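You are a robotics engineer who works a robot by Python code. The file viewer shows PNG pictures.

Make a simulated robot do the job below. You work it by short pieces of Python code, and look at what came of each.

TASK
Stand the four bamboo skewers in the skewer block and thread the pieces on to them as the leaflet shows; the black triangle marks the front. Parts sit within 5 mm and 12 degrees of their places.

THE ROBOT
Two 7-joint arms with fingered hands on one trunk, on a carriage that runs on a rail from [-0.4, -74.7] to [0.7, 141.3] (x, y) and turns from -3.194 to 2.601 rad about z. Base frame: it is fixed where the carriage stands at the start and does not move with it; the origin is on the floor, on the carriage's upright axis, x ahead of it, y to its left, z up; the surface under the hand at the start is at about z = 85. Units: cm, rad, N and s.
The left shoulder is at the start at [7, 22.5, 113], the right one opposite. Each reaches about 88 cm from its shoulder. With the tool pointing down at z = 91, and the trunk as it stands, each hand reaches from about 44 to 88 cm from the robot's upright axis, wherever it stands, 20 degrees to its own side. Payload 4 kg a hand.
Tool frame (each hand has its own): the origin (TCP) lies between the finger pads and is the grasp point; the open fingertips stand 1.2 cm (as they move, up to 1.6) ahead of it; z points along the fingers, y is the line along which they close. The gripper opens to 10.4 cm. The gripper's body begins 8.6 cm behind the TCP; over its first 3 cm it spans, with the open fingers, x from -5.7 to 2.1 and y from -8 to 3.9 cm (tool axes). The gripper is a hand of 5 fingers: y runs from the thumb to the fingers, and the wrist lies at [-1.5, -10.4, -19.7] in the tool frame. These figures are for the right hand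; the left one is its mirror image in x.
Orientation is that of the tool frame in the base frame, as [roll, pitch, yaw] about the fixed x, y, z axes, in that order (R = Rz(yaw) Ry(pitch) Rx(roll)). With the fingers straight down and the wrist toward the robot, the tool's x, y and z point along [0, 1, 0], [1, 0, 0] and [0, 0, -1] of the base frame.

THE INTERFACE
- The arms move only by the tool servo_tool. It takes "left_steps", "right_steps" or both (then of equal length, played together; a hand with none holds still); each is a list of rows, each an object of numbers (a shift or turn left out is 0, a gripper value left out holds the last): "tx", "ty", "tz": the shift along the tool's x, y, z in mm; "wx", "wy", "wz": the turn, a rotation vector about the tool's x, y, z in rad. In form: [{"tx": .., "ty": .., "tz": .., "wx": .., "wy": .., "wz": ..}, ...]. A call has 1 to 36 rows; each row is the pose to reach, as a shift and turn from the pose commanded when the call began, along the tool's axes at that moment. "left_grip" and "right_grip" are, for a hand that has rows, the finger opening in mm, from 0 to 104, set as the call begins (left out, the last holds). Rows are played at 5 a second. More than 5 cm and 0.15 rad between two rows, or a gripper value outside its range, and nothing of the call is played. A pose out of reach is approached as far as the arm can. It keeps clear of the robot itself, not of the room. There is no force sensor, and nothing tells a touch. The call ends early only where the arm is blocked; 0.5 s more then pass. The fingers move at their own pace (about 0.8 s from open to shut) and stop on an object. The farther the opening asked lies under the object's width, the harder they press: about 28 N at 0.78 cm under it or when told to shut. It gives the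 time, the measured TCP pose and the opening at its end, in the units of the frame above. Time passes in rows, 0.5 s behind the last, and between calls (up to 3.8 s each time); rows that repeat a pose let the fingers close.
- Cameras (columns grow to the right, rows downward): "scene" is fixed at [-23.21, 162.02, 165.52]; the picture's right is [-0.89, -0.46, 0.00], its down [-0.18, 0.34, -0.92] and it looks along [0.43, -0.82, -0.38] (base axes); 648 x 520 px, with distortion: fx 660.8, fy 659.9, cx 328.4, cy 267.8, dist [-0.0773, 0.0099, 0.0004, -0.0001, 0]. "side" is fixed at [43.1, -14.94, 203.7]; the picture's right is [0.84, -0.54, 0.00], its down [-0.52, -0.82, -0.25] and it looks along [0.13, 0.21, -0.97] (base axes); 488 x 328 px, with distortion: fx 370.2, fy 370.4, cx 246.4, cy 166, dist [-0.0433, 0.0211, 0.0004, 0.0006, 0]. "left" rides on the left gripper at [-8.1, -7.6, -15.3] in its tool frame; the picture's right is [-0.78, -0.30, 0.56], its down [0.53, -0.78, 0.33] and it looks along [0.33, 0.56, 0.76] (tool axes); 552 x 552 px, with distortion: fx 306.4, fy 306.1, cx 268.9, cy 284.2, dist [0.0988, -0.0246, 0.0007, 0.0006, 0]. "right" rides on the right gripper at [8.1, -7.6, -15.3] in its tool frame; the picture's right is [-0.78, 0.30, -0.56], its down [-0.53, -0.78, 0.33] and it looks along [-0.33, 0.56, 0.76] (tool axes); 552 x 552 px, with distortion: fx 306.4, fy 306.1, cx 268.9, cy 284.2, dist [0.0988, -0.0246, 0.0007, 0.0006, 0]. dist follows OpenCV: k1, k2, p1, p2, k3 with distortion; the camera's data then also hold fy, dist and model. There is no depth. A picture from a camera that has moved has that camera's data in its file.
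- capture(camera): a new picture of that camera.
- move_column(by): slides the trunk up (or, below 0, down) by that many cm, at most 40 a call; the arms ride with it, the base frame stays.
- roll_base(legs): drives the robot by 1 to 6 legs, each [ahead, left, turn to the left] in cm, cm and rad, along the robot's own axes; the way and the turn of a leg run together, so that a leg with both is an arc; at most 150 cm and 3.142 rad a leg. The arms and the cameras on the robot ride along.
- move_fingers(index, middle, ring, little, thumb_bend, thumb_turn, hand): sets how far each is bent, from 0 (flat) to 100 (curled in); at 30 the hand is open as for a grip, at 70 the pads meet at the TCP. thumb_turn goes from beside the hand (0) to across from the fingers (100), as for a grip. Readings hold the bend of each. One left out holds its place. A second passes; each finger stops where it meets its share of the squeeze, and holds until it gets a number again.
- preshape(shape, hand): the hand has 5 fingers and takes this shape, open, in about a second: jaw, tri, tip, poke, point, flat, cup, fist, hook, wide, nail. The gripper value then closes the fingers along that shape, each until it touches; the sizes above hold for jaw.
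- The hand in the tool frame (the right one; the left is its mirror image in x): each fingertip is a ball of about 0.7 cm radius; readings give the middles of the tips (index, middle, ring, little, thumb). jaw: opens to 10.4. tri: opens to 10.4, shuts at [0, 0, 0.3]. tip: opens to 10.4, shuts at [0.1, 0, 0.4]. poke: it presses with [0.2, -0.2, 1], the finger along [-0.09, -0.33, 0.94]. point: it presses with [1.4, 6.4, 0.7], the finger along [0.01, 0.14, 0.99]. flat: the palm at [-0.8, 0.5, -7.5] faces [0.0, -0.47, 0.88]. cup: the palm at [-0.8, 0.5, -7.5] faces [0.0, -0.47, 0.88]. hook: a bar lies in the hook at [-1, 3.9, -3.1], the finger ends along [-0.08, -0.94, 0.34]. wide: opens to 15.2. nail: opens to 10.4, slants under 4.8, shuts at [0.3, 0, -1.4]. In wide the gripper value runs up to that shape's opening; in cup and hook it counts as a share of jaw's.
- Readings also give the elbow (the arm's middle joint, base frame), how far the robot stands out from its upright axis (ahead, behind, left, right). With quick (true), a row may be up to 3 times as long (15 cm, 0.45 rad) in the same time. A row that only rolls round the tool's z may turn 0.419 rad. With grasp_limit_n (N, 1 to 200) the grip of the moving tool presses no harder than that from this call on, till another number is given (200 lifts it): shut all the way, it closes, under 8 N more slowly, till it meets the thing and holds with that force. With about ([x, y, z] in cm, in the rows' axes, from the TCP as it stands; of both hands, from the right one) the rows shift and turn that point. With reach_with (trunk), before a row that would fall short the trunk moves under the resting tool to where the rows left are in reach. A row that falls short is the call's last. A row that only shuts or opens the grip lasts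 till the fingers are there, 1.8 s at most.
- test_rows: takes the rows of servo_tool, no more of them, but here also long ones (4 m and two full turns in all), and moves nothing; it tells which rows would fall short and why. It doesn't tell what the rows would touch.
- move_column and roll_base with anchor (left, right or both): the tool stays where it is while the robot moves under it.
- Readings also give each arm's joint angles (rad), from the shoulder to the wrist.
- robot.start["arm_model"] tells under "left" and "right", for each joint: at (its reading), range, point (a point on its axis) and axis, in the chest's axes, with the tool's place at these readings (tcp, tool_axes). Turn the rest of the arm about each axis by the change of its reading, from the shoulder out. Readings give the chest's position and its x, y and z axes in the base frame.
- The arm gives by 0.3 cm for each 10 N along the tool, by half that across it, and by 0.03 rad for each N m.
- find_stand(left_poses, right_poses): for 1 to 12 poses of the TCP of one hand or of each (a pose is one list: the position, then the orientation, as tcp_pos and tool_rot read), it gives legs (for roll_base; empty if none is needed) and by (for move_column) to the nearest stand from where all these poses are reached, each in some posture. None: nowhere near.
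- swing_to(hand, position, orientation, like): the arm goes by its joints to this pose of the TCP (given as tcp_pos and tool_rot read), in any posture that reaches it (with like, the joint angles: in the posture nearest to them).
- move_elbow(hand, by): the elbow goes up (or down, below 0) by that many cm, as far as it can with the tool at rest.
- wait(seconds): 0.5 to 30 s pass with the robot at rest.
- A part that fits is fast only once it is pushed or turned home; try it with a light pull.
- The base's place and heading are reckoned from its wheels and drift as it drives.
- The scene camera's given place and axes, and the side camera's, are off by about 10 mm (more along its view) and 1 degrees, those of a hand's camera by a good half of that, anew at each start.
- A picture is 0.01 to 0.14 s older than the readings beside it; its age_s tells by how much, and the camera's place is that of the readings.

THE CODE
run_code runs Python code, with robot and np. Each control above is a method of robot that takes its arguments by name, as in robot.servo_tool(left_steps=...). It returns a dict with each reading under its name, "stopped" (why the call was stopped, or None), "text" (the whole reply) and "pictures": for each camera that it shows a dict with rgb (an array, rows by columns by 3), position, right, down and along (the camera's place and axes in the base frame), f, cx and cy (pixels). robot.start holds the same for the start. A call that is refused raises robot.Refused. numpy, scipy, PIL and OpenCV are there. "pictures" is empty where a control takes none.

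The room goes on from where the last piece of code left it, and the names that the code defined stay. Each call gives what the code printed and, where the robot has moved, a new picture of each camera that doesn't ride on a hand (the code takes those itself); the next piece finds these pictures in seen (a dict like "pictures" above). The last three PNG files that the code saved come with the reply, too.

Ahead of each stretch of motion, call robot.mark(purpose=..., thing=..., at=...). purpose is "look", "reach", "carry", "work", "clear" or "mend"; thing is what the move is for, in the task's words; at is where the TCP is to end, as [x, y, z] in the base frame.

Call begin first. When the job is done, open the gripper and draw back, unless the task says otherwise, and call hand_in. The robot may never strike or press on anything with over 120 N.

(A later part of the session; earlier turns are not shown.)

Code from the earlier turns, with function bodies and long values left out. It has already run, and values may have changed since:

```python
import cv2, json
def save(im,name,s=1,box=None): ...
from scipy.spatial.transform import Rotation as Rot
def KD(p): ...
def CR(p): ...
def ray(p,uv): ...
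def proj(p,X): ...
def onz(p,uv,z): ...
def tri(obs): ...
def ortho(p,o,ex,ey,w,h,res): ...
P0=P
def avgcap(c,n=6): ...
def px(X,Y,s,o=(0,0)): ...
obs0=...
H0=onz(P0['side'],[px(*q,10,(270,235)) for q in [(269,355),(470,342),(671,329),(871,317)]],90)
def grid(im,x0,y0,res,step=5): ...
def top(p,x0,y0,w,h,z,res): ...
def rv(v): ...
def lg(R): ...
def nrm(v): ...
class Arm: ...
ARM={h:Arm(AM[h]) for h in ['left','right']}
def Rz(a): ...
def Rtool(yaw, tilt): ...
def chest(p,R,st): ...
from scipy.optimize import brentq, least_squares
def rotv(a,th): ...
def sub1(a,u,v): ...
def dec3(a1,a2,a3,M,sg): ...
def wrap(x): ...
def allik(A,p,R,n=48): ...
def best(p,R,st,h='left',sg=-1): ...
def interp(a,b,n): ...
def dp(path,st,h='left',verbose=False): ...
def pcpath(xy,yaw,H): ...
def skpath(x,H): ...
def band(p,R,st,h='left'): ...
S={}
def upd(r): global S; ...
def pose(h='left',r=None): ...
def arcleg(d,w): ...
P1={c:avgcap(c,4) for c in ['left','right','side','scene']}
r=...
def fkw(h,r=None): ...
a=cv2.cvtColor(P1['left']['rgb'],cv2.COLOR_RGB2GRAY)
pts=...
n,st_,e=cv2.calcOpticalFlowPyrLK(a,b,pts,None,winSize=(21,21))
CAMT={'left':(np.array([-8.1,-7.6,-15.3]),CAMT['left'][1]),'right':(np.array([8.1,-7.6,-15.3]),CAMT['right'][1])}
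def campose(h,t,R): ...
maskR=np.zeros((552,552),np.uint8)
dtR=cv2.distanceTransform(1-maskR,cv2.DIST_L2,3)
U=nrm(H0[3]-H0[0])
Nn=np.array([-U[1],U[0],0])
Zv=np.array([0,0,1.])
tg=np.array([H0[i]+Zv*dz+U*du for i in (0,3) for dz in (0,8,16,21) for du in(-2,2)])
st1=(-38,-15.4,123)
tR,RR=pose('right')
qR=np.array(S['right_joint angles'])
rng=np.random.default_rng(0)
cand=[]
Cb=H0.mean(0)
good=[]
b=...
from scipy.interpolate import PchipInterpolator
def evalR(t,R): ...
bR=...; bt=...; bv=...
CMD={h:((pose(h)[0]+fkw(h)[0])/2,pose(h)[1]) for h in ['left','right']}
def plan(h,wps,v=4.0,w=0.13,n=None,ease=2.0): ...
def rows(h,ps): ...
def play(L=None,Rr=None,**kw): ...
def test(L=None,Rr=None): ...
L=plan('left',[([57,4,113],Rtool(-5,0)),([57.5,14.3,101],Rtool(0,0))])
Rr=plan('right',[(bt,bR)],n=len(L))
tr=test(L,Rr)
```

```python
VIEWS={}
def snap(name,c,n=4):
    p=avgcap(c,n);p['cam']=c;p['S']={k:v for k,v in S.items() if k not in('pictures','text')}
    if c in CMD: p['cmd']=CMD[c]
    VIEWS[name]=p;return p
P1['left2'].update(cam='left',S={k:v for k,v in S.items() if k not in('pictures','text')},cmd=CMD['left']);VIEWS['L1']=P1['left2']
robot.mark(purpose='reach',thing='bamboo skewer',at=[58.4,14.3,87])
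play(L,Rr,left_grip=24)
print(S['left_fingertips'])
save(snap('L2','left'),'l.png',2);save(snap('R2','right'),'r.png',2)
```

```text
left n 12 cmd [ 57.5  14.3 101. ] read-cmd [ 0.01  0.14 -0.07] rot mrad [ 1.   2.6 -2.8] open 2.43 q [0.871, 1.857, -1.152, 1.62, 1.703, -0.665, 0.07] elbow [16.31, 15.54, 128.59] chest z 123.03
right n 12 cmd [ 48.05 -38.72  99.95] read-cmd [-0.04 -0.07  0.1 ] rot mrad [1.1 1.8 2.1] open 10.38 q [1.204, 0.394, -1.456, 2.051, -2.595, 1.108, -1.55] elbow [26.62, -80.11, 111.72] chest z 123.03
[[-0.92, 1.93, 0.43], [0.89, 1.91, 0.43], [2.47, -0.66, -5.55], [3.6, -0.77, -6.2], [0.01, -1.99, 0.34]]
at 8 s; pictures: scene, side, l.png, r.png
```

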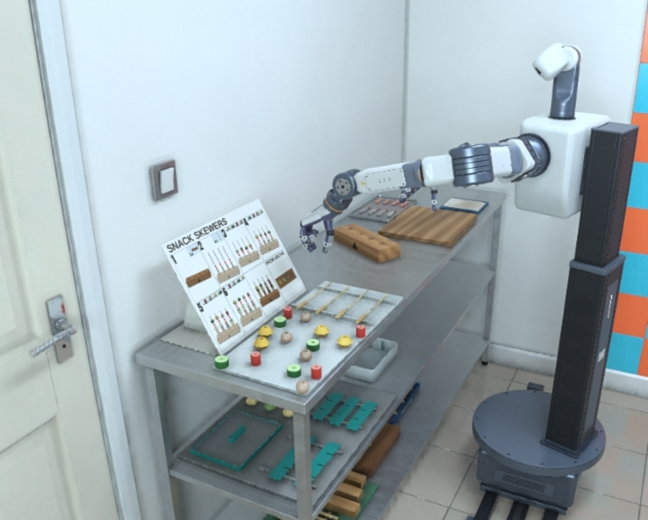

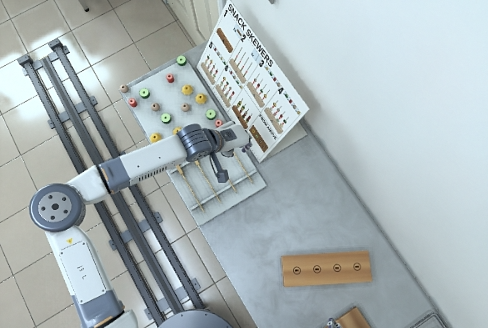

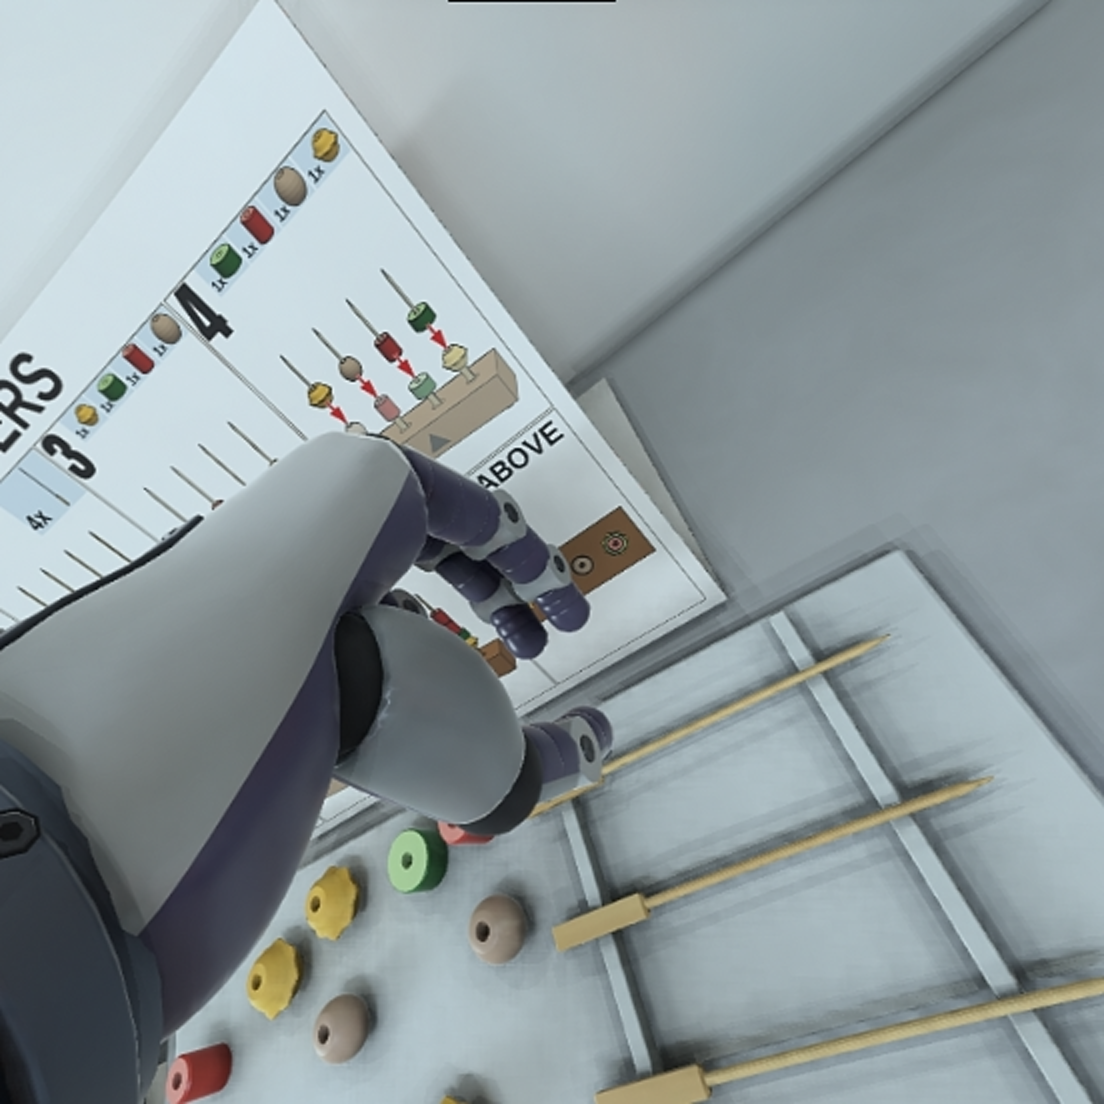

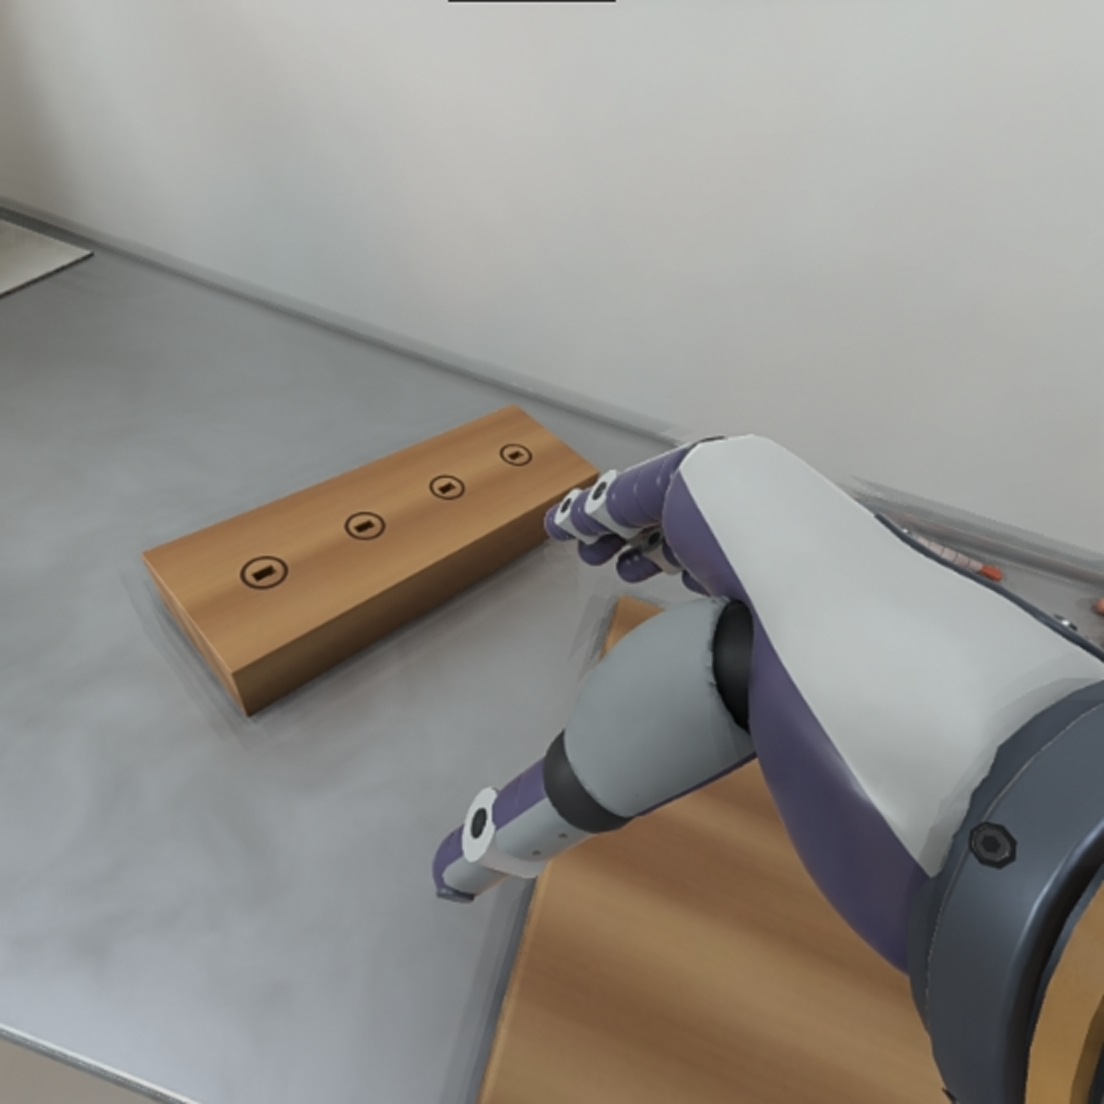

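```python
st0={k:v for k,v in robot.start.items() if k not in('pictures','text','arm_model')}
for n,c in (('L0','left'),('R0','right')): P0[c].update(cam=c,S=st0,stand=0);VIEWS[n]=P0[c]
for c in ('side','scene'): p=avgcap(c,6) if c=='side' else P1[c];p['cam']=c;VIEWS[c]=p
OBS={}
def ob(v,s,o=(0,0),sig=0.7,**k):
    for n,xy in k.items(): OBS[(v,n)]=(np.array(px(*xy,s,o)),sig)
for k,(a,b,c) in obs0.items():
    ob('L0',4,(250,230),0.4,**{k:a});ob('side',3,**{k:b});ob('scene',4,(150,180),**{k:c})
del OBS[('side','B4')],OBS[('side','G4')]
ob('L2',2,T4=(890,634),T3=(993,779),E3=(555.5,940),S3=(644,903),TC=(898,549),LBR=(726,599),G1=(406,860),B1=(483,931),Y1=(314,904),Y2=(256,982),B2=(327,1041),R4=(177,1082))
ob('L1',2,H3=(885,517),H2=(913,581),H1=(945,655),H0=(982,739),CFF=(814,497),CBF=(931,457),CBN=(1099,796),CFN=(931,808),T4=(662,940),T3=(709,1022),E4=(504,1075),R1=(464,1093))
ob('R2',2,H0=(264,572),H1=(365,525),H2=(447,487),H3=(516,454),CFN=(143,553),CFF=(513,404),CBN=(233,674))
ob('R0',2,T4=(246,549),T3=(186,633),T2=(104,733),TC=(307,538),LBR=(215,449))
ob('L0',4,(250,230),E4=(835,231),S4=(1000,158),E3=(958,388),S3=(1149,314),E2=(1113,581))
ob('side',10,(270,235),0.3,H0=(269,355),H1=(470,342),H2=(671,329),H3=(871,317),CFN=(118,210),CFF=(985,155),CBF=(1025,462),CBN=(140,520))
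ob('side',3,TC=(802,556),T4=(759,551),T3=(711,579),T2=(663,609),E2=(576,459),E3=(623,431),E4=(670,403),E1=(527,486),LBR=(778,487))
ob('scene',5,(270,190),H0=(562,266),H1=(507,241),H2=(453,216),H3=(404,193),CFF=(318,194),CFN=(541,303),CBN=(653,272),CBF=(424,168),E1=(436,663),E2=(334,639),E3=(233,614),E4=(136,594),LBR=(181,499),TC=(277,455))
def tcpest(p):
    # best guess of the tool pose for a hand picture, from the three readings
    h=p['cam'];c,Rc=CAMT[h];R1=Rot.from_matrix(CR(p).T@Rc).as_matrix();t1=p['position']-R1@c
    t2,R2=pose(h,p['S']);t3,R3=fkw(h,p['S'])
    return (t1+t2)/2,Rot.from_matrix([R1,R2]).mean().as_matrix()
CAL={k:np.zeros(6) for k in ['left','right','side','scene']};DRIFT={0:np.zeros(3)};VN={};LM={}
def cam_from(p,cal,vn=None,dr=None):
    q={k:p[k] for k in ('f','fy','cx','cy','dist','rgb')};c=p['cam']
    if c in CAMT:
        if 'tcp' not in p: p['tcp']=tcpest(p)
        t,R=p['tcp']
        if vn is not None: t=t+vn[:3];R=rv(vn[3:])@R
        if dr is not None: Rd=Rz(dr[2]);t=Rd@t+[dr[0],dr[1],0];R=Rd@R
        M=CAMT[c][1]@rv(cal[3:]).T@R.T;pos=t+R@(CAMT[c][0]+cal[:3]);q['T']=(t,R)
    else: M=Rot.from_matrix(CR(p)).as_matrix()@rv(cal[3:]).T;pos=p['position']+cal[:3]
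    q.update(position=pos,right=M[0],down=M[1],along=M[2]);return q
def V(n):
    p=VIEWS[n];return cam_from(p,CAL[p['cam']],VN.get(n),DRIFT.get(p.get('stand',1)))
def fproj(p,X):
    c=(np.asarray(X,float).reshape(-1,3)-p['position'])@CR(p).T;x=c[:,0]/c[:,2];y=c[:,1]/c[:,2];r2=x*x+y*y;k1,k2,p1,p2,_=p['dist'];g=1+k1*r2+k2*r2*r2
    return np.c_[p['f']*(x*g+2*p1*x*y+p2*(r2+2*x*x))+p['cx'],p['fy']*(y*g+p1*(r2+2*y*y)+2*p2*x*y)+p['cy']]
FT=[]  # fingertip observations (hand, tool point, pixel)
SAMEZ=[['H0','H1','H2','H3','CFF','CFN','CBF','CBN'],['T1','T2','T3','T4'],['E1','E2','E3','E4','S1','S2','S3','S4']]+[[c+str(i) for i in (1,2,3,4)] for c in 'RGBY']
def BA(verbose=True,sv=(0.07,0.0015)):
    from collections import Counter
    cnt=Counter(n for v,n in OBS);names=[n for n in cnt if cnt[n]>1]
    for n in names:
        if n not in LM: LM[n]=tri([(V(v),OBS[(v,m)][0]) for v,m in OBS if m==n])[0]
    vs=sorted({v for v,n in OBS});hv=[v for v in vs if VIEWS[v]['cam'] in CAMT];idx={n:i for i,n in enumerate(names)};ck=list(CAL);dk=list(DRIFT)
    ov={v:[(idx[n],*OBS[(w,n)]) for w,n in OBS if w==v and n in idx] for v in vs}
    ov={v:(np.array([a[0] for a in o]),np.array([a[1] for a in o]),np.array([a[2] for a in o])) for v,o in ov.items() if o}
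    x0=np.r_[np.concatenate([CAL[c] for c in ck]),np.concatenate([DRIFT[d] for d in dk]),np.concatenate([VN.get(v,np.zeros(6)) for v in hv]),np.concatenate([LM[n] for n in names])]
    a=24;b=a+3*len(dk);c_=b+6*len(hv)
    sg=np.r_[[.5]*3,[.01]*3,[.5]*3,[.01]*3,([1.2]*3+[.017]*3)*2,[.4,.4,.005]*len(dk),([sv[0]]*3+[sv[1]]*3)*len(hv)]
    gz=[[idx[n] for n in g if n in idx] for g in SAMEZ]
    def un(x): return dict(zip(ck,x[:a].reshape(4,6))),dict(zip(dk,x[a:b].reshape(-1,3))),dict(zip(hv,x[b:c_].reshape(-1,6))),x[c_:].reshape(-1,3)
    def res(x,split=False):
        cal,dr,vn,X=un(x);out={}
        for v,(i,uv,s) in ov.items():
            p=VIEWS[v];out[v]=(fproj(cam_from(p,cal[p['cam']],vn.get(v),dr.get(p.get('stand',1))),X[i])-uv)/s[:,None]
        for k,(h,Xt,uv) in enumerate(FT):
            out['ft%d'%k]=(fproj(toolcam(h,cal[h]),Xt)-uv)/0.8
        if split: return out
        return np.concatenate([o.ravel() for o in out.values()]+[x[:c_]/sg]+[(X[g,2]-X[g,2].mean())/0.03 for g in gz if len(g)>1])
    r=least_squares(res,x0,loss='soft_l1',f_scale=2,x_scale=np.r_[sg,np.ones(3*len(names))*.3],max_nfev=25)
    cal,dr,vn,X=un(r.x);CAL.update(cal);DRIFT.update(dr);VN.update(vn);LM.update(zip(names,X))
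    cov=np.linalg.inv(r.jac.T@r.jac);sd=np.sqrt(np.diag(cov))
    if verbose:
        for k,c in enumerate(ck): print(c,CAL[c][:3],CAL[c][3:]*1000,'sd',sd[6*k:6*k+3],sd[6*k+3:6*k+6]*1000)
        print('drift',{k:v*[1,1,1000] for k,v in DRIFT.items()})
        for v,o in res(r.x,True).items():
            print(v,len(o),'rms',np.sqrt((o**2).mean()).round(2),VN[v]*[1,1,1,1e3,1e3,1e3] if v in VN else '',[(names[ov[v][0][j]],o[j].round(1)) for j in range(len(o)) if np.abs(o[j]).max()>3 and v in ov])
    return dict(zip(names,sd[c_:].reshape(-1,3)))
def toolcam(h,cal=None):
    cal=CAL[h] if cal is None else cal
    q={k:P0[h][k] for k in ('f','fy','cx','cy','dist')};M=CAMT[h][1]@rv(cal[3:]).T
    q.update(position=CAMT[h][0]+cal[:3],right=M[0],down=M[1],along=M[2]);return q
sd=BA()
for n in sd: print(n,LM[n],sd[n])
def overlay(im,box,s,pts=(),lines=(),circ=()):
    im=im['rgb'] if isinstance(im,dict) else im
    x0,y0,x1,y1=[int(b) for b in box];pad=cv2.copyMakeBorder(im,300,300,300,300,cv2.BORDER_CONSTANT)
    o=cv2.resize(pad[y0+300:y1+300,x0+300:x1+300],None,fx=s,fy=s,interpolation=cv2.INTER_CUBIC)
    f=lambda uv:((np.array(uv,float)-[x0,y0]+.5)*s-.5)
    for uv in pts: cv2.circle(o,tuple((f(uv)*16).round().astype(int).tolist()),24,(255,0,255),-1,cv2.LINE_AA,4)
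    for l in lines: cv2.polylines(o,[(f(l)*16).round().astype(np.int32)],False,(0,255,255),1,cv2.LINE_AA,4)
    return o
def sphere(p,X,r):
    d=np.array(X)-p['position'];L=np.linalg.norm(d);d/=L;a=nrm(np.cross(d,[0.1,0.2,1]));b=np.cross(d,a);th=np.linspace(0,2*np.pi,49)
    return fproj(p,np.array(X)+r/np.sqrt(1-(r/L)**2)*(np.outer(np.cos(th),a)+np.outer(np.sin(th),b)))
tc=toolcam('left')
a=overlay(VIEWS['L2'],(230,270,330,390),8,lines=[sphere(tc,X,.7) for X in np.array(VIEWS['L2']['S']['left_fingertips'])[[0,1,4]]])
b=overlay(VIEWS['L1'],(220,225,345,475),4,lines=[sphere(tc,X,.7) for X in np.array(VIEWS['L1']['S']['left_fingertips'])[[0,1,4]]])
save(a,'a.png');save(b,'b.png')
```

```text
left [ 0.05 -0.04  0.07] [  1.48   8.24 -14.79] sd [0.34 0.35 0.31] [4.88 3.03 4.37]
right [ 0.18 -0.84 -0.47] [-0.23 -3.56 12.  ] sd [0.36 0.41 0.35] [7.22 7.55 5.12]
side [ 0.91 -0.88 -0.88] [17.56  7.13  6.48] sd [0.93 0.74 0.51] [6.01 8.29 4.34]
scene [-0.4   0.42  0.19] [10.7  -7.29 -1.74] sd [0.82 0.85 0.75] [3.54 4.85 4.26]
drift {0: array([-0.01, -0.27,  1.37])}
L0 20 rms 0.36 [ 0.   -0.02  0.   -0.23 -0.03  0.38] []
L1 12 rms 0.56 [ 0.    0.05  0.03  0.95 -0.15  0.57] []
L2 12 rms 0.95 [ 0.   -0.03 -0.04 -0.52 -0.05 -0.7 ] [('B2', array([-2.4, -3.3]))]
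R0 5 rms 0.72 [-0.    0.01  0.    0.07  0.07  0.01] []
R2 7 rms 0.57 [-0.01 -0.01  0.   -0.1  -0.03 -0.27] []
scene 30 rms 0.4  []
side 31 rms 0.55  []
R1 [59.03 28.89 88.54] [0.38 0.38 0.38]
G1 [58.67 33.46 87.64] [0.39 0.38 0.39]
B1 [53.72 28.65 88.29] [0.37 0.37 0.38]
Y1 [58.76 40.24 88.47] [0.39 0.4  0.38]
Y2 [56.47 45.67 88.46] [0.4  0.41 0.38]
B2 [52.53 40.36 88.29] [0.39 0.39 0.38]
Y3 [46.32 33.64 88.46] [0.37 0.37 0.38]
G2 [45.14 40.43 87.64] [0.38 0.39 0.39]
B3 [44.03 45.94 88.3 ] [0.39 0.4  0.38]
G3 [43.3  52.64 87.64] [0.4  0.42 0.39]
R2 [38.25 51.51 88.55] [0.39 0.42 0.38]
B4 [38.15 57.91 88.3 ] [0.41 0.43 0.38]
Y4 [38.79 35.94 88.47] [0.37 0.38 0.38]
R3 [37.54 29.87 88.55] [0.36 0.36 0.38]
R4 [53.57 52.67 88.56] [0.41 0.42 0.38]
G4 [60.31 56.78 87.64] [0.43 0.44 0.39]
T4 [57.84  5.64 87.2 ] [0.38 0.35 0.38]
T3 [51.88  5.74 87.2 ] [0.36 0.34 0.39]
E3 [52.29 25.44 87.08] [0.37 0.37 0.38]
S3 [52.21 20.43 87.08] [0.37 0.36 0.38]
TC [61.47  3.2  85.61] [0.39 0.36 0.43]
LBR [63.58 10.81 85.49] [0.4  0.36 0.42]
H3 [ 70.12 -32.26  89.63] [0.42 0.4  0.35]
H2 [ 64.91 -29.38  89.63] [0.41 0.38 0.35]
H1 [ 59.67 -26.48  89.63] [0.39 0.37 0.35]
H0 [ 54.44 -23.58  89.64] [0.38 0.36 0.35]
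CFF [ 75.71 -30.3   89.62] [0.44 0.41 0.35]
CBF [ 71.39 -38.    89.63] [0.44 0.42 0.35]
CBN [ 48.77 -25.52  89.62] [0.38 0.35 0.35]
CFN [ 53.15 -17.84  89.63] [0.38 0.36 0.35]
E4 [58.28 25.29 87.08] [0.38 0.38 0.38]
T2 [45.92  5.88 87.2 ] [0.37 0.33 0.39]
E2 [46.28 25.48 87.07] [0.37 0.36 0.38]
E1 [40.34 25.51 87.07] [0.39 0.41 0.38]
at 8 s; pictures: a.png, b.png
```

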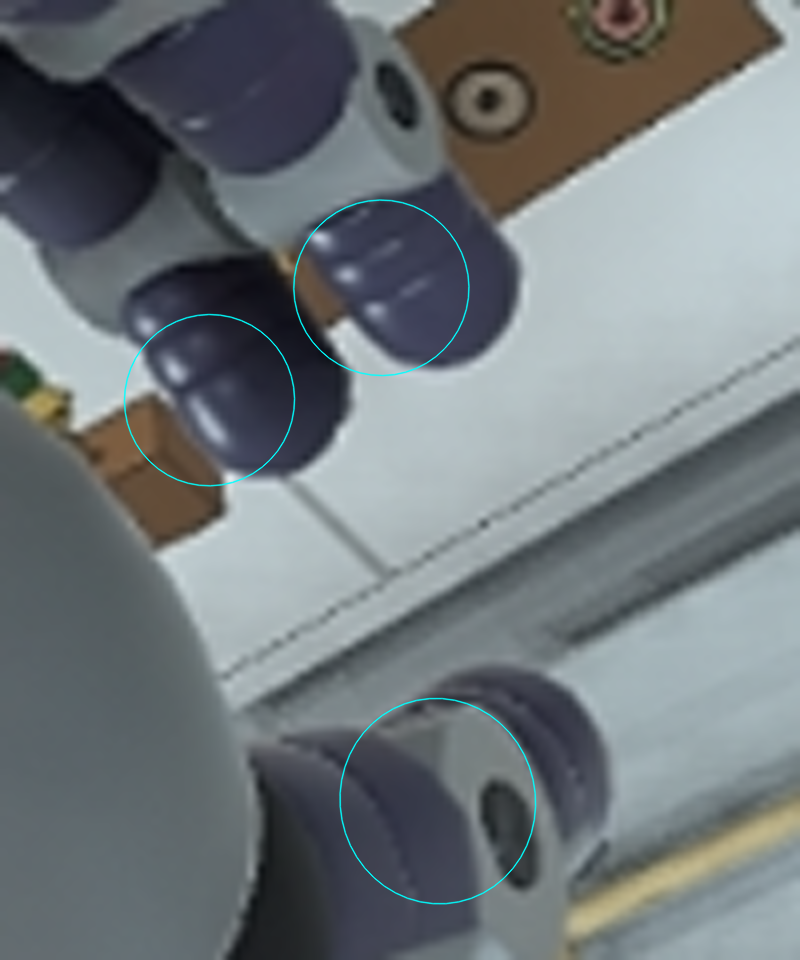

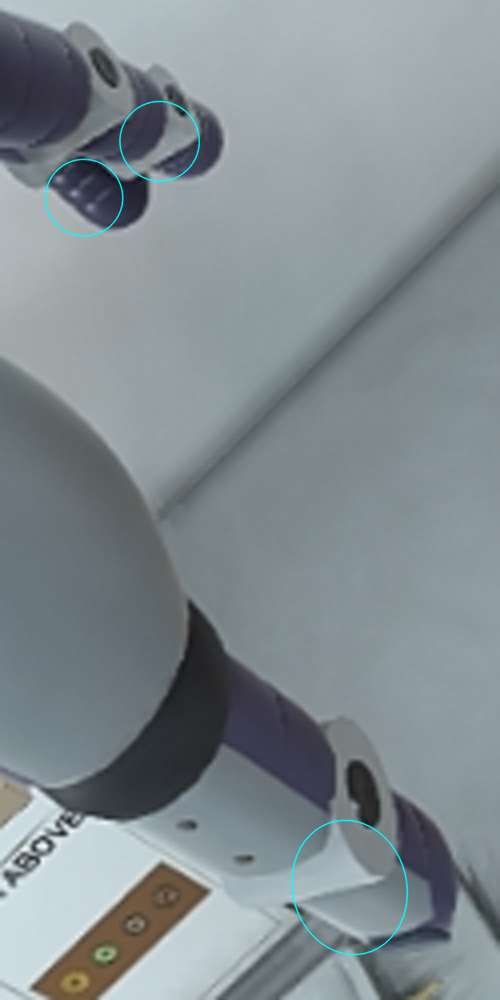

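```python
f2=np.array(VIEWS['L2']['S']['left_fingertips']);f1=np.array(VIEWS['L1']['S']['left_fingertips'])
FT[:]=[('left',f2[0],px(437,281,8,(230,270))),('left',f2[1],px(268,393,8,(230,270))),('left',f2[4],px(513,768,8,(230,270))),('left',f1[0],px(184,140,4,(220,225))),('left',f1[1],px(110,191,4,(220,225))),('left',f1[4],px(400,878,4,(220,225)))]
del OBS[('L2','B2')]
maskL=np.zeros((552,552),np.uint8)
cv2.fillPoly(maskL,[(np.array([(0,640),(190,510),(330,425),(410,430),(530,480),(600,600),(620,720),(680,900),(640,935),(480,870),(335,790),(260,950),(170,1050),(160,1104),(0,1104)])/2).astype(np.int32)],1)
def patch(p,X,ex,ey,half,res):
    g=np.arange(-int(half*res),int(half*res)+1)/res;u,v=np.meshgrid(g,g)
    uv=fproj(p,X+u[...,None]*ex+v[...,None]*ey).reshape(u.shape+(2,)).astype(np.float32)
    return cv2.remap(p['rgb'],uv[...,0],uv[...,1],cv2.INTER_CUBIC),uv
def vis(n,uv):
    p=VIEWS[n];H_,W_=p['rgb'].shape[:2]
    if uv.min()<2 or uv[...,0].max()>W_-3 or uv[...,1].max()>H_-3: return False
    m={'left':maskL,'right':maskR}.get(p['cam'])
    return True if m is None else not m[uv[...,1].astype(int),uv[...,0].astype(int)].any()
def match(ref,n,X,ex,ey,half=1.2,srch=0.6,res=16,Xref=None):
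    pr,pn=V(ref),V(n)
    if (X-pn['position'])@pn['along']<5 or nrm(X-pn['position'])@pn['along']<.6: return None
    a,uva=patch(pr,X if Xref is None else Xref,ex,ey,half,res);b,uvb=patch(pn,X,ex,ey,half+srch,res)
    k=(b.shape[0]-a.shape[0])//2
    if not vis(ref,uva) or not vis(n,uvb[k:-k,k:-k]): return None
    g=lambda im:cv2.GaussianBlur(im.astype(np.float32),(0,0),1.2)
    c=cv2.matchTemplate(g(b),g(a),cv2.TM_CCOEFF_NORMED);j,i=np.unravel_index(c.argmax(),c.shape)
    if min(i,j)<1 or max(i,j)>c.shape[0]-2: return None
    w=c[j-1:j+2,i-1:i+2];gx=np.array([w[1,2]-w[1,0],w[2,1]-w[0,1]])/2;hxy=(w[2,2]+w[0,0]-w[0,2]-w[2,0])/4
    Hs=np.array([[w[1,2]+w[1,0]-2*w[1,1],hxy],[hxy,w[2,1]+w[0,1]-2*w[1,1]]]);d=-np.linalg.solve(Hs,gx)
    off=(np.array([i,j])+d-k)/res
    return fproj(pn,X+off[0]*ex+off[1]*ey)[0],c.max(),off,-np.linalg.eigvalsh(Hs).max()
sd=BA(False)
LEX=nrm([-0.01,-1,0]);LEY=nrm([-0.5,0.005,-0.866]);LO=LM['LBR']
im=ortho(V('L0'),LO-LEX*42-LEY*30,LEX,LEY,42,30,12);gr=cv2.cvtColor(im,cv2.COLOR_RGB2GRAY)
cs=cv2.goodFeaturesToTrack(gr,70,0.05,30,blockSize=12).reshape(-1,2)/12
PLN={};cnt={}
for i,(u,v) in enumerate(cs):
    X=LO+LEX*(u-42)+LEY*(v-30);got={}
    for n in ['L1','L2','R0']:
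        m=match('L0',n,X,LEX,LEY,1.3,1.0)
        if m and m[1]>.85 and m[3]>0.004: got[n]=m[0]
    if got:
        nm='lf%d'%i;OBS[('L0',nm)]=(fproj(V('L0'),X)[0],.3);LM[nm]=X;PLN[nm]=('L0',LEX,LEY,1.3)
        for n in got: OBS[(n,nm)]=(got[n],.3);cnt[n]=cnt.get(n,0)+1
print(cnt);sd=BA()
for n in sd:
    if not n.startswith('lf'): print(n,LM[n],sd[n])
tc=toolcam('left');tr_=toolcam('right')
a=overlay(VIEWS['L2'],(230,270,330,390),8,lines=[sphere(tc,X,.7) for X in f2[[0,1,4]]])
b=overlay(VIEWS['R2'],(205,225,335,465),4,lines=[sphere(tr_,X,.7) for X in np.array(VIEWS['R2']['S']['right_fingertips'])[[0,1,2,4]]])
save(np.hstack([a,b]),'a.png')
```

```text
{'L1': 29, 'R0': 9, 'L2': 8}
left [ 0.63  0.08 -0.27] [ 6.47  2.33 -9.38] sd [0.07 0.07 0.09] [3.61 2.08 3.12]
right [ 0.25 -1.04 -0.59] [ 0.18 -3.17 14.6 ] sd [0.21 0.25 0.2 ] [6.24 4.23 4.09]
side [ 0.91 -0.81 -0.22] [19.39  7.89  1.76] sd [0.92 0.68 0.35] [5.69 8.06 3.21]
scene [-0.04  2.    0.34] [11.24 -9.46 -7.01] sd [0.68 0.71 0.66] [3.24 4.77 3.25]
drift {0: array([0.19, 0.06, 0.98])}
L0 57 rms 0.18 [ 0.01  0.01 -0.01  0.3   0.17  0.1 ] []
L1 41 rms 0.38 [-0.01  0.04  0.01  0.38  0.11  1.08] []
L2 19 rms 0.38 [ 0.01 -0.06 -0.01 -0.68 -0.47 -0.25] []
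R0 14 rms 0.47 [-0.   -0.01  0.01 -0.06 -0.09  0.04] []
R2 7 rms 0.59 [-0.01  0.01 -0.    0.02  0.15 -0.23] []
scene 30 rms 0.4  []
side 31 rms 0.55  []
ft0 1 rms 0.92  []
ft1 1 rms 0.45  []
ft2 1 rms 2.11  []
ft3 1 rms 0.96  []
ft4 1 rms 0.45  []
ft5 1 rms 1.27  []
R1 [59.27 29.43 88.4 ] [0.14 0.13 0.19]
G1 [58.9  34.05 87.54] [0.14 0.15 0.2 ]
B1 [53.89 29.24 88.22] [0.12 0.13 0.19]
Y1 [59.03 40.88 88.35] [0.15 0.17 0.19]
Y2 [56.74 46.34 88.35] [0.16 0.18 0.19]
B2 [52.84 41.04 88.22] [0.15 0.17 0.19]
Y3 [46.48 34.31 88.35] [0.13 0.15 0.19]
G2 [45.33 41.16 87.53] [0.14 0.17 0.2 ]
B3 [44.24 46.71 88.22] [0.15 0.19 0.19]
G3 [43.54 53.44 87.54] [0.17 0.21 0.2 ]
R2 [38.45 52.37 88.41] [0.17 0.21 0.2 ]
B4 [38.39 58.77 88.22] [0.19 0.23 0.19]
Y4 [38.89 36.69 88.35] [0.13 0.16 0.19]
R3 [37.59 30.56 88.41] [0.13 0.15 0.2 ]
R4 [53.86 53.41 88.42] [0.17 0.21 0.19]
G4 [60.65 57.45 87.54] [0.2  0.22 0.2 ]
T4 [57.92  5.97 87.15] [0.13 0.1  0.23]
T3 [51.91  6.09 87.14] [0.11 0.1  0.23]
E3 [52.42 26.02 86.95] [0.12 0.13 0.19]
S3 [52.32 20.97 86.94] [0.12 0.12 0.19]
TC [61.62  3.47 85.44] [0.16 0.11 0.29]
LBR [63.77 11.17 85.32] [0.17 0.11 0.27]
H3 [ 70.14 -32.22  89.44] [0.2  0.14 0.22]
H2 [ 64.91 -29.3   89.43] [0.18 0.13 0.22]
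H1 [ 59.65 -26.35  89.44] [0.17 0.11 0.22]
H0 [ 54.38 -23.4   89.44] [0.16 0.11 0.22]
CFF [ 75.77 -30.27  89.43] [0.21 0.14 0.22]
CBF [ 71.39 -38.01  89.43] [0.22 0.16 0.22]
CBN [ 48.65 -25.33  89.42] [0.16 0.11 0.22]
CFN [ 53.1  -17.6   89.43] [0.15 0.11 0.22]
E4 [58.48 25.78 86.94] [0.14 0.14 0.19]
T2 [45.94  6.26 87.15] [0.13 0.13 0.24]
E2 [46.38 26.07 86.94] [0.13 0.14 0.19]
E1 [40.43 26.15 86.94] [0.2  0.25 0.19]
at 8 s; pictures: a.png
```

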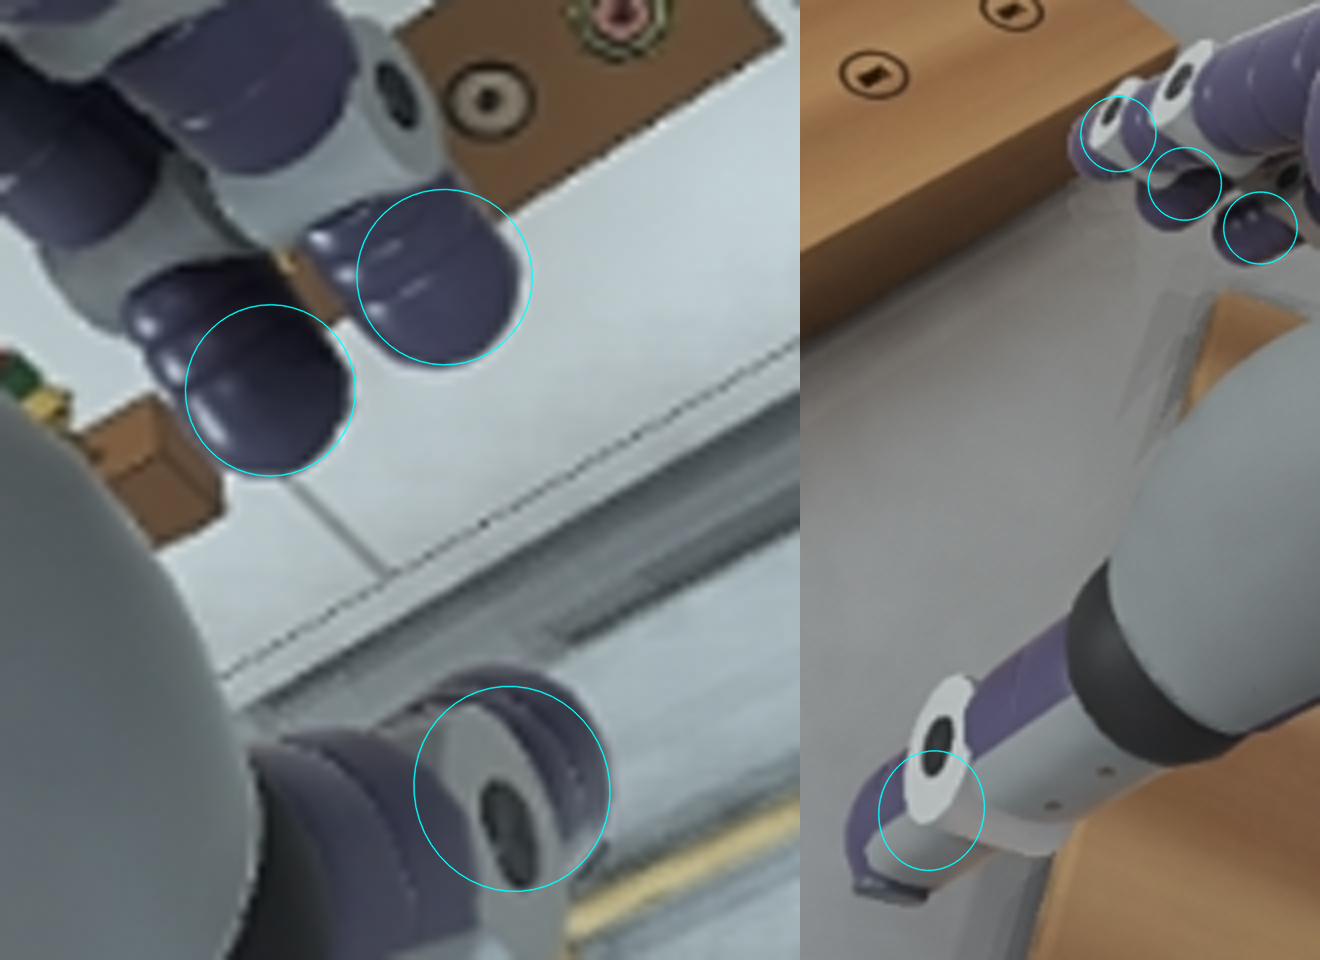

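```python
for n in ['L1','L2']:
    t,R=V(n)['T'];c=VIEWS[n]['cmd'];print(n,t-c[0],lg(R@c[1].T)*1000)
play(plan('left',[([58.18,15.25,91],Rtool(-1.6,0))]))
snap('L3','left');p=V('L3')
save(overlay(p,(0,0,552,552),2,pts=fproj(p,[LM[n] for n in LM if (LM[n]-p['position'])@p['along']>8])),'l.png')
```

```text
L1 [-0.09  0.11  0.03] [0.38 0.11 1.08]
L2 [-0.01  0.1  -0.08] [ 0.25  2.28 -3.64]
left n 5 cmd [58.18 15.25 91.  ] read-cmd [-0.14 -0.04 -0.09] rot mrad [-0.  -0.6 -2.9] open 2.43 q [0.803, 1.731, -1.328, 1.504, 1.761, -0.417, -0.037] elbow [19.47, 15.23, 125.69] chest z 123.03
at 10 s; pictures: scene, side, l.png
```

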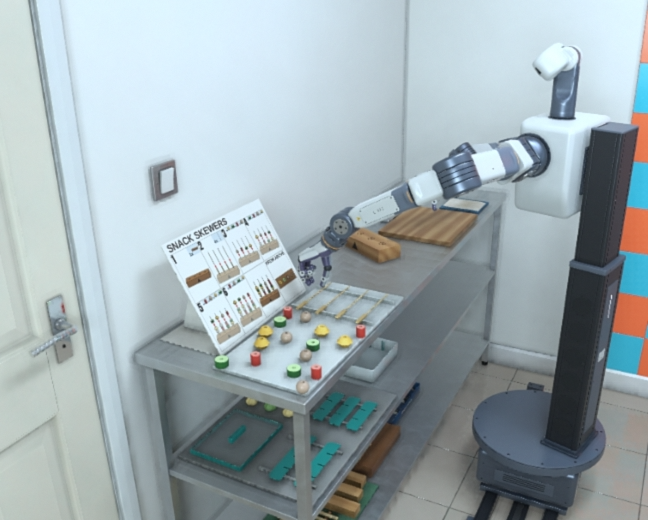

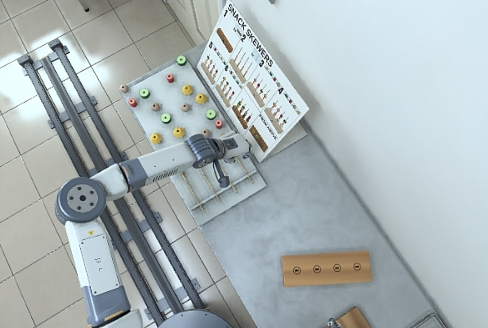

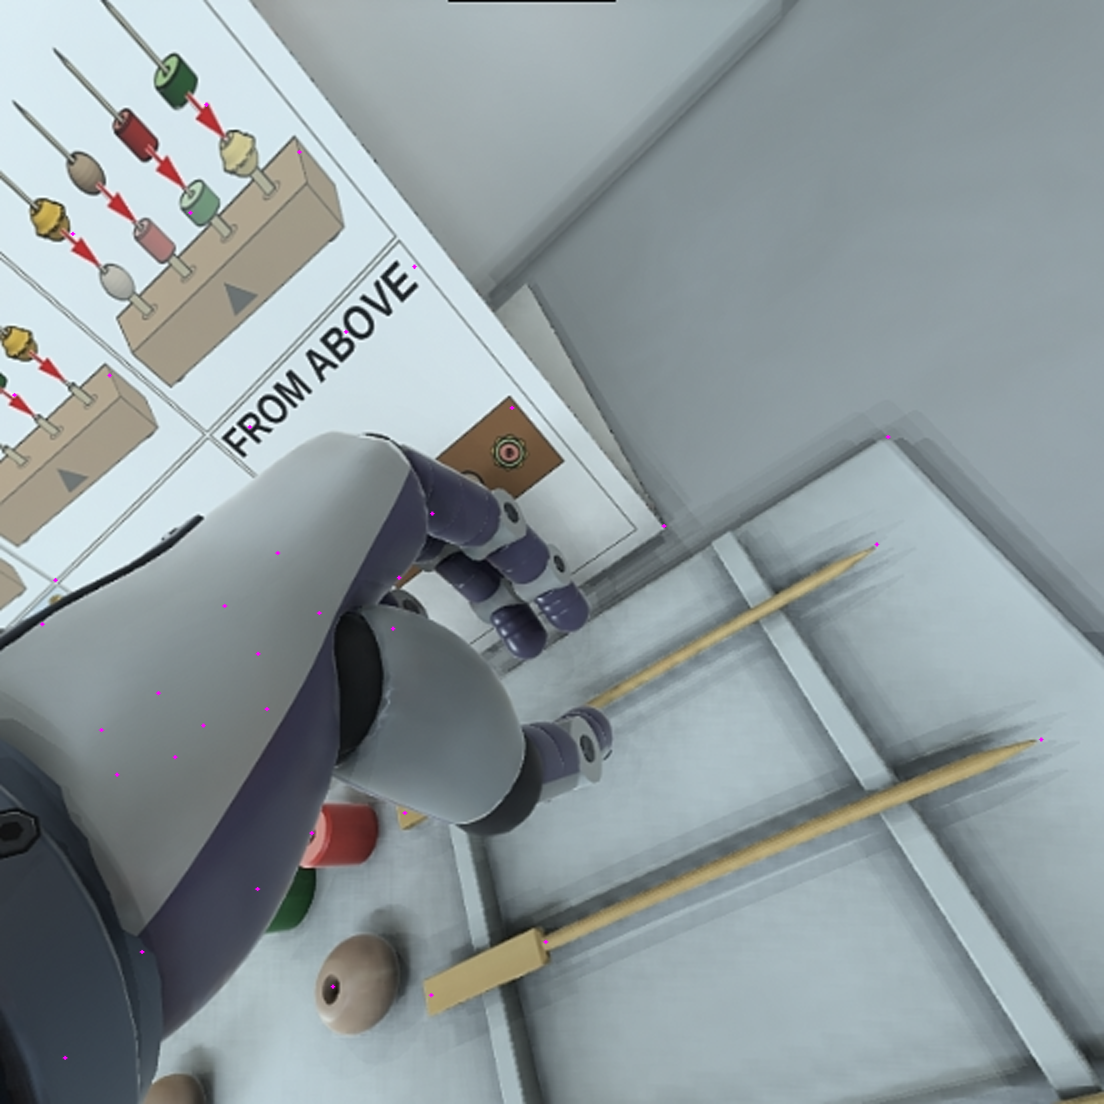

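```python
ob('L3',2,TC=(888,438),LBR=(664,528),B1=(330,989),T3=(1043,739),T4=(879,545),E3=(426,998))
def addleaf(n,srch=.5):
    k=0
    for nm,(ref,ex,ey,half) in PLN.items():
        if ref==n: continue
        Xr=LM[nm];m=match(ref,n,Xr,ex,ey,half,srch)
        if m and m[1]>.8 and m[3]>0.003:
            OBS[(n,nm)]=(m[0]+(OBS[(ref,nm)][0]-fproj(V(ref),Xr)[0])*0,.3);k+=1
    return k
print(addleaf('L3'))
sd=BA()
def centerline(p,A,B,n=40,hw=0.55,mask=None,col=None):
    out=[];im=p['rgb'].astype(np.float32);y=(im[...,0]-im[...,2])/(im.sum(2)+30)*3 if col is None else col(im)
    for s in np.linspace(0,1,n):
        X=A+(B-A)*s;d=nrm(B-A);e=nrm(np.cross(d,X-p['position']));g=np.linspace(-hw,hw,45)
        uv=fproj(p,(X+g[None,:,None]*e+np.linspace(-.15,.15,5)[:,None,None]*d).reshape(-1,3)).reshape(5,45,2).astype(np.float32)
        if uv.min()<1 or uv[...,0].max()>im.shape[1]-2 or uv[...,1].max()>im.shape[0]-2: continue
        if mask is not None and mask[uv[...,1].astype(int),uv[...,0].astype(int)].any(): continue
        pr=cv2.remap(y,uv[...,0],uv[...,1],cv2.INTER_LINEAR).mean(0);bg=np.linspace(pr[:4].mean(),pr[-4:].mean(),45);pr=pr-bg
        if pr.max()<0.12: continue
        w=np.clip(pr/pr.max()-.25,0,.5);c=(w*g).sum()/w.sum()
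        out.append((*fproj(p,X+c*e)[0],s,c,w.sum()*2*(g[1]-g[0])))
    return np.array(out).reshape(-1,5)
def linedist(p,uv,A,B):
    nn=nrm(np.cross(A-p['position'],B-p['position']));return (ray(p,uv)@nn)*p['f']
def fitlying(k,views):
    A=LM['E%d'%k]*[1,1,0]+[0,0,86.8];B=(LM['T%d'%k] if 'T%d'%k in LM else A+[-.5,-19.8,0])*[1,1,0]+[0,0,86.8]
    for it in range(2):
        cl={v:centerline(V(v),A+(B-A)*.29,A+(B-A)*.93,mask={'left':maskL,'right':maskR}[VIEWS[v]['cam']]) for v in views};cl={v:c for v,c in cl.items() if len(c)>3};pv={v:V(v) for v in cl}
        f=lambda x:np.concatenate([linedist(pv[v],c[:,:2],A+[x[0],0,x[1]],B+[x[2],0,x[3]])/np.sqrt(len(c)) for v,c in cl.items()]+[[(A[2]+x[1]-B[2]-x[3])*3,(A[2]+x[1]-86.8)*.3]])
        r=least_squares(f,np.zeros(4));A=A+[r.x[0],0,r.x[1]];B=B+[r.x[2],0,r.x[3]]
    print(k,A,B,{v:(len(c),linedist(pv[v],c[:,:2],A,B).mean().round(2),np.median(c[:,4]).round(2)) for v,c in cl.items()});return A,B
for k in (4,3,2): fitlying(k,['L0','L1','L2','L3','R0'])
for n in ['L2','L3']:
    t,R=V(n)['T'];c=VIEWS[n]['cmd'];print(n,t-c[0],lg(R@c[1].T)*1000)
for n in ['E3','S3','T3','T4','E4','TC','H0','H1','H2','H3']:print(n,LM[n])
U=nrm(LM['H3']-LM['H0']);Nn=np.array([-U[1],U[0],0])
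ims=[patch(V(v),LM[h],U,-Nn,1.5,100)[0] for v,h in [('R2','H0'),('R2','H1'),('L1','H0'),('L1','H1')]]
im2=[patch(V(v),LM[h],np.array([0,-1,0]),np.array([-1,0,0]),1.5,100)[0] for v,h in [('L3','E3'),('L3','S3'),('L0','E3'),('L3','T3')]]
save(np.vstack([np.hstack(ims),np.hstack(im2)]),'a.png')
```

```text
8
left [ 0.62  0.09 -0.26] [ 6.32  3.02 -9.6 ] sd [0.06 0.06 0.08] [3.02 1.87 3.07]
right [ 0.2  -1.02 -0.58] [ 0.88 -2.88 13.25] sd [0.19 0.24 0.2 ] [6.02 3.79 3.94]
side [ 0.94 -0.93 -0.16] [20.47  8.23  2.41] sd [0.92 0.69 0.34] [5.7  8.07 3.18]
scene [-0.11  2.13  0.38] [10.95 -8.77 -6.6 ] sd [0.66 0.62 0.66] [3.17 4.78 3.23]
drift {0: array([0.2 , 0.05, 2.12])}
L0 57 rms 0.19 [ 0.    0.01 -0.01  0.44  0.34  0.07] []
L1 41 rms 0.42 [-0.01  0.03  0.    0.13  0.41  1.27] []
L2 19 rms 0.46 [-0.02 -0.02 -0.02 -1.16  0.1   0.34] []
L3 14 rms 0.45 [ 0.03 -0.04  0.01  0.59 -1.03 -0.69] []
R0 14 rms 0.53 [ 0.   -0.01  0.01 -0.1  -0.08  0.12] []
R2 7 rms 0.61 [-0.02  0.02  0.    0.08  0.19 -0.27] []
scene 30 rms 0.42  []
side 31 rms 0.59  []
ft0 1 rms 0.93  []
ft1 1 rms 0.46  []
ft2 1 rms 2.12  []
ft3 1 rms 0.99  []
ft4 1 rms 0.42  []
ft5 1 rms 1.28  []
4 [58.42 25.85 86.98] [57.96  5.95 86.98] {'L0': (13, np.float64(-0.07), np.float64(0.49)), 'L1': (40, np.float64(-0.04), np.float64(0.51)), 'L2': (35, np.float64(0.09), np.float64(0.43)), 'L3': (23, np.float64(-0.08), np.float64(0.41)), 'R0': (36, np.float64(0.11), np.float64(0.48))}
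3 [52.41 26.13 86.95] [51.97  6.07 86.95] {'L1': (26, np.float64(0.05), np.float64(0.45)), 'L2': (36, np.float64(0.22), np.float64(0.41)), 'L3': (28, np.float64(-0.18), np.float64(0.39)), 'R0': (22, np.float64(0.04), np.float64(0.46))}
2 [46.37 26.15 87.08] [45.95  6.26 87.09] {'L2': (39, np.float64(0.01), np.float64(0.38)), 'R0': (8, np.float64(-0.01), np.float64(0.5))}
L2 [-0.04  0.14 -0.09] [-0.22  2.84 -3.06]
L3 [-0.17 -0.04 -0.13] [ 2.18 -2.53 -3.55]
E3 [52.41 26.13 86.97]
S3 [52.29 21.03 86.95]
T3 [51.9   6.07 87.25]
T4 [57.86  5.95 87.25]
E4 [58.47 25.85 86.95]
TC [61.59  3.49 85.46]
H0 [ 54.39 -23.39  89.41]
H1 [ 59.66 -26.34  89.41]
H2 [ 64.93 -29.29  89.41]
H3 [ 70.16 -32.21  89.41]
at 10 s; pictures: a.png
```

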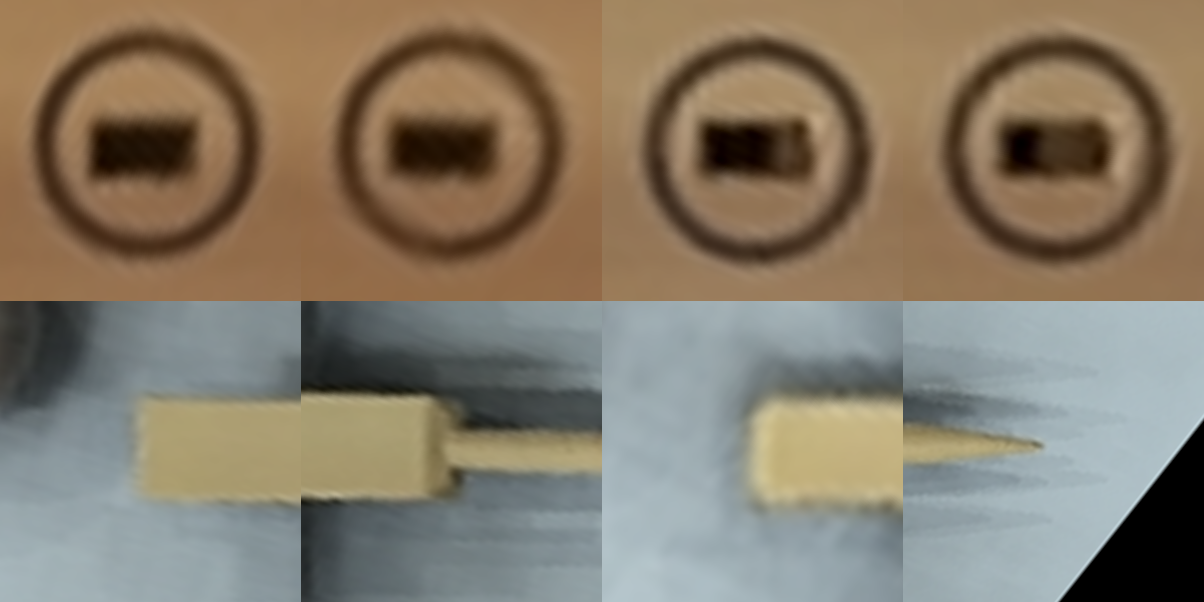

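```python
play(plan('left',[([58.3,16.1,88.6],Rtool(-1.15,0)),([58.3,16.15,87.27],Rtool(-1.15,0))],v=1.5))
snap('L4','left');print(addleaf('L4'));p=V('L4')
A4,B4=np.array([58.42,25.85,86.95]),np.array([57.96,5.95,86.95])
save(overlay(p,(220,220,480,420),5,lines=[fproj(p,[A4+(B4-A4)*s for s in np.linspace(0,1,20)])]),'l.png')
```

```text
left n 5 cmd [58.3  16.15 87.27] read-cmd [-0.07  0.12  0.  ] rot mrad [-1.   0.6  0.3] open 2.43 q [0.78, 1.669, -1.388, 1.415, 1.855, -0.346, -0.134] elbow [20.98, 14.85, 124.38] chest z 123.02
4
at 12 s; pictures: scene, side, l.png
```

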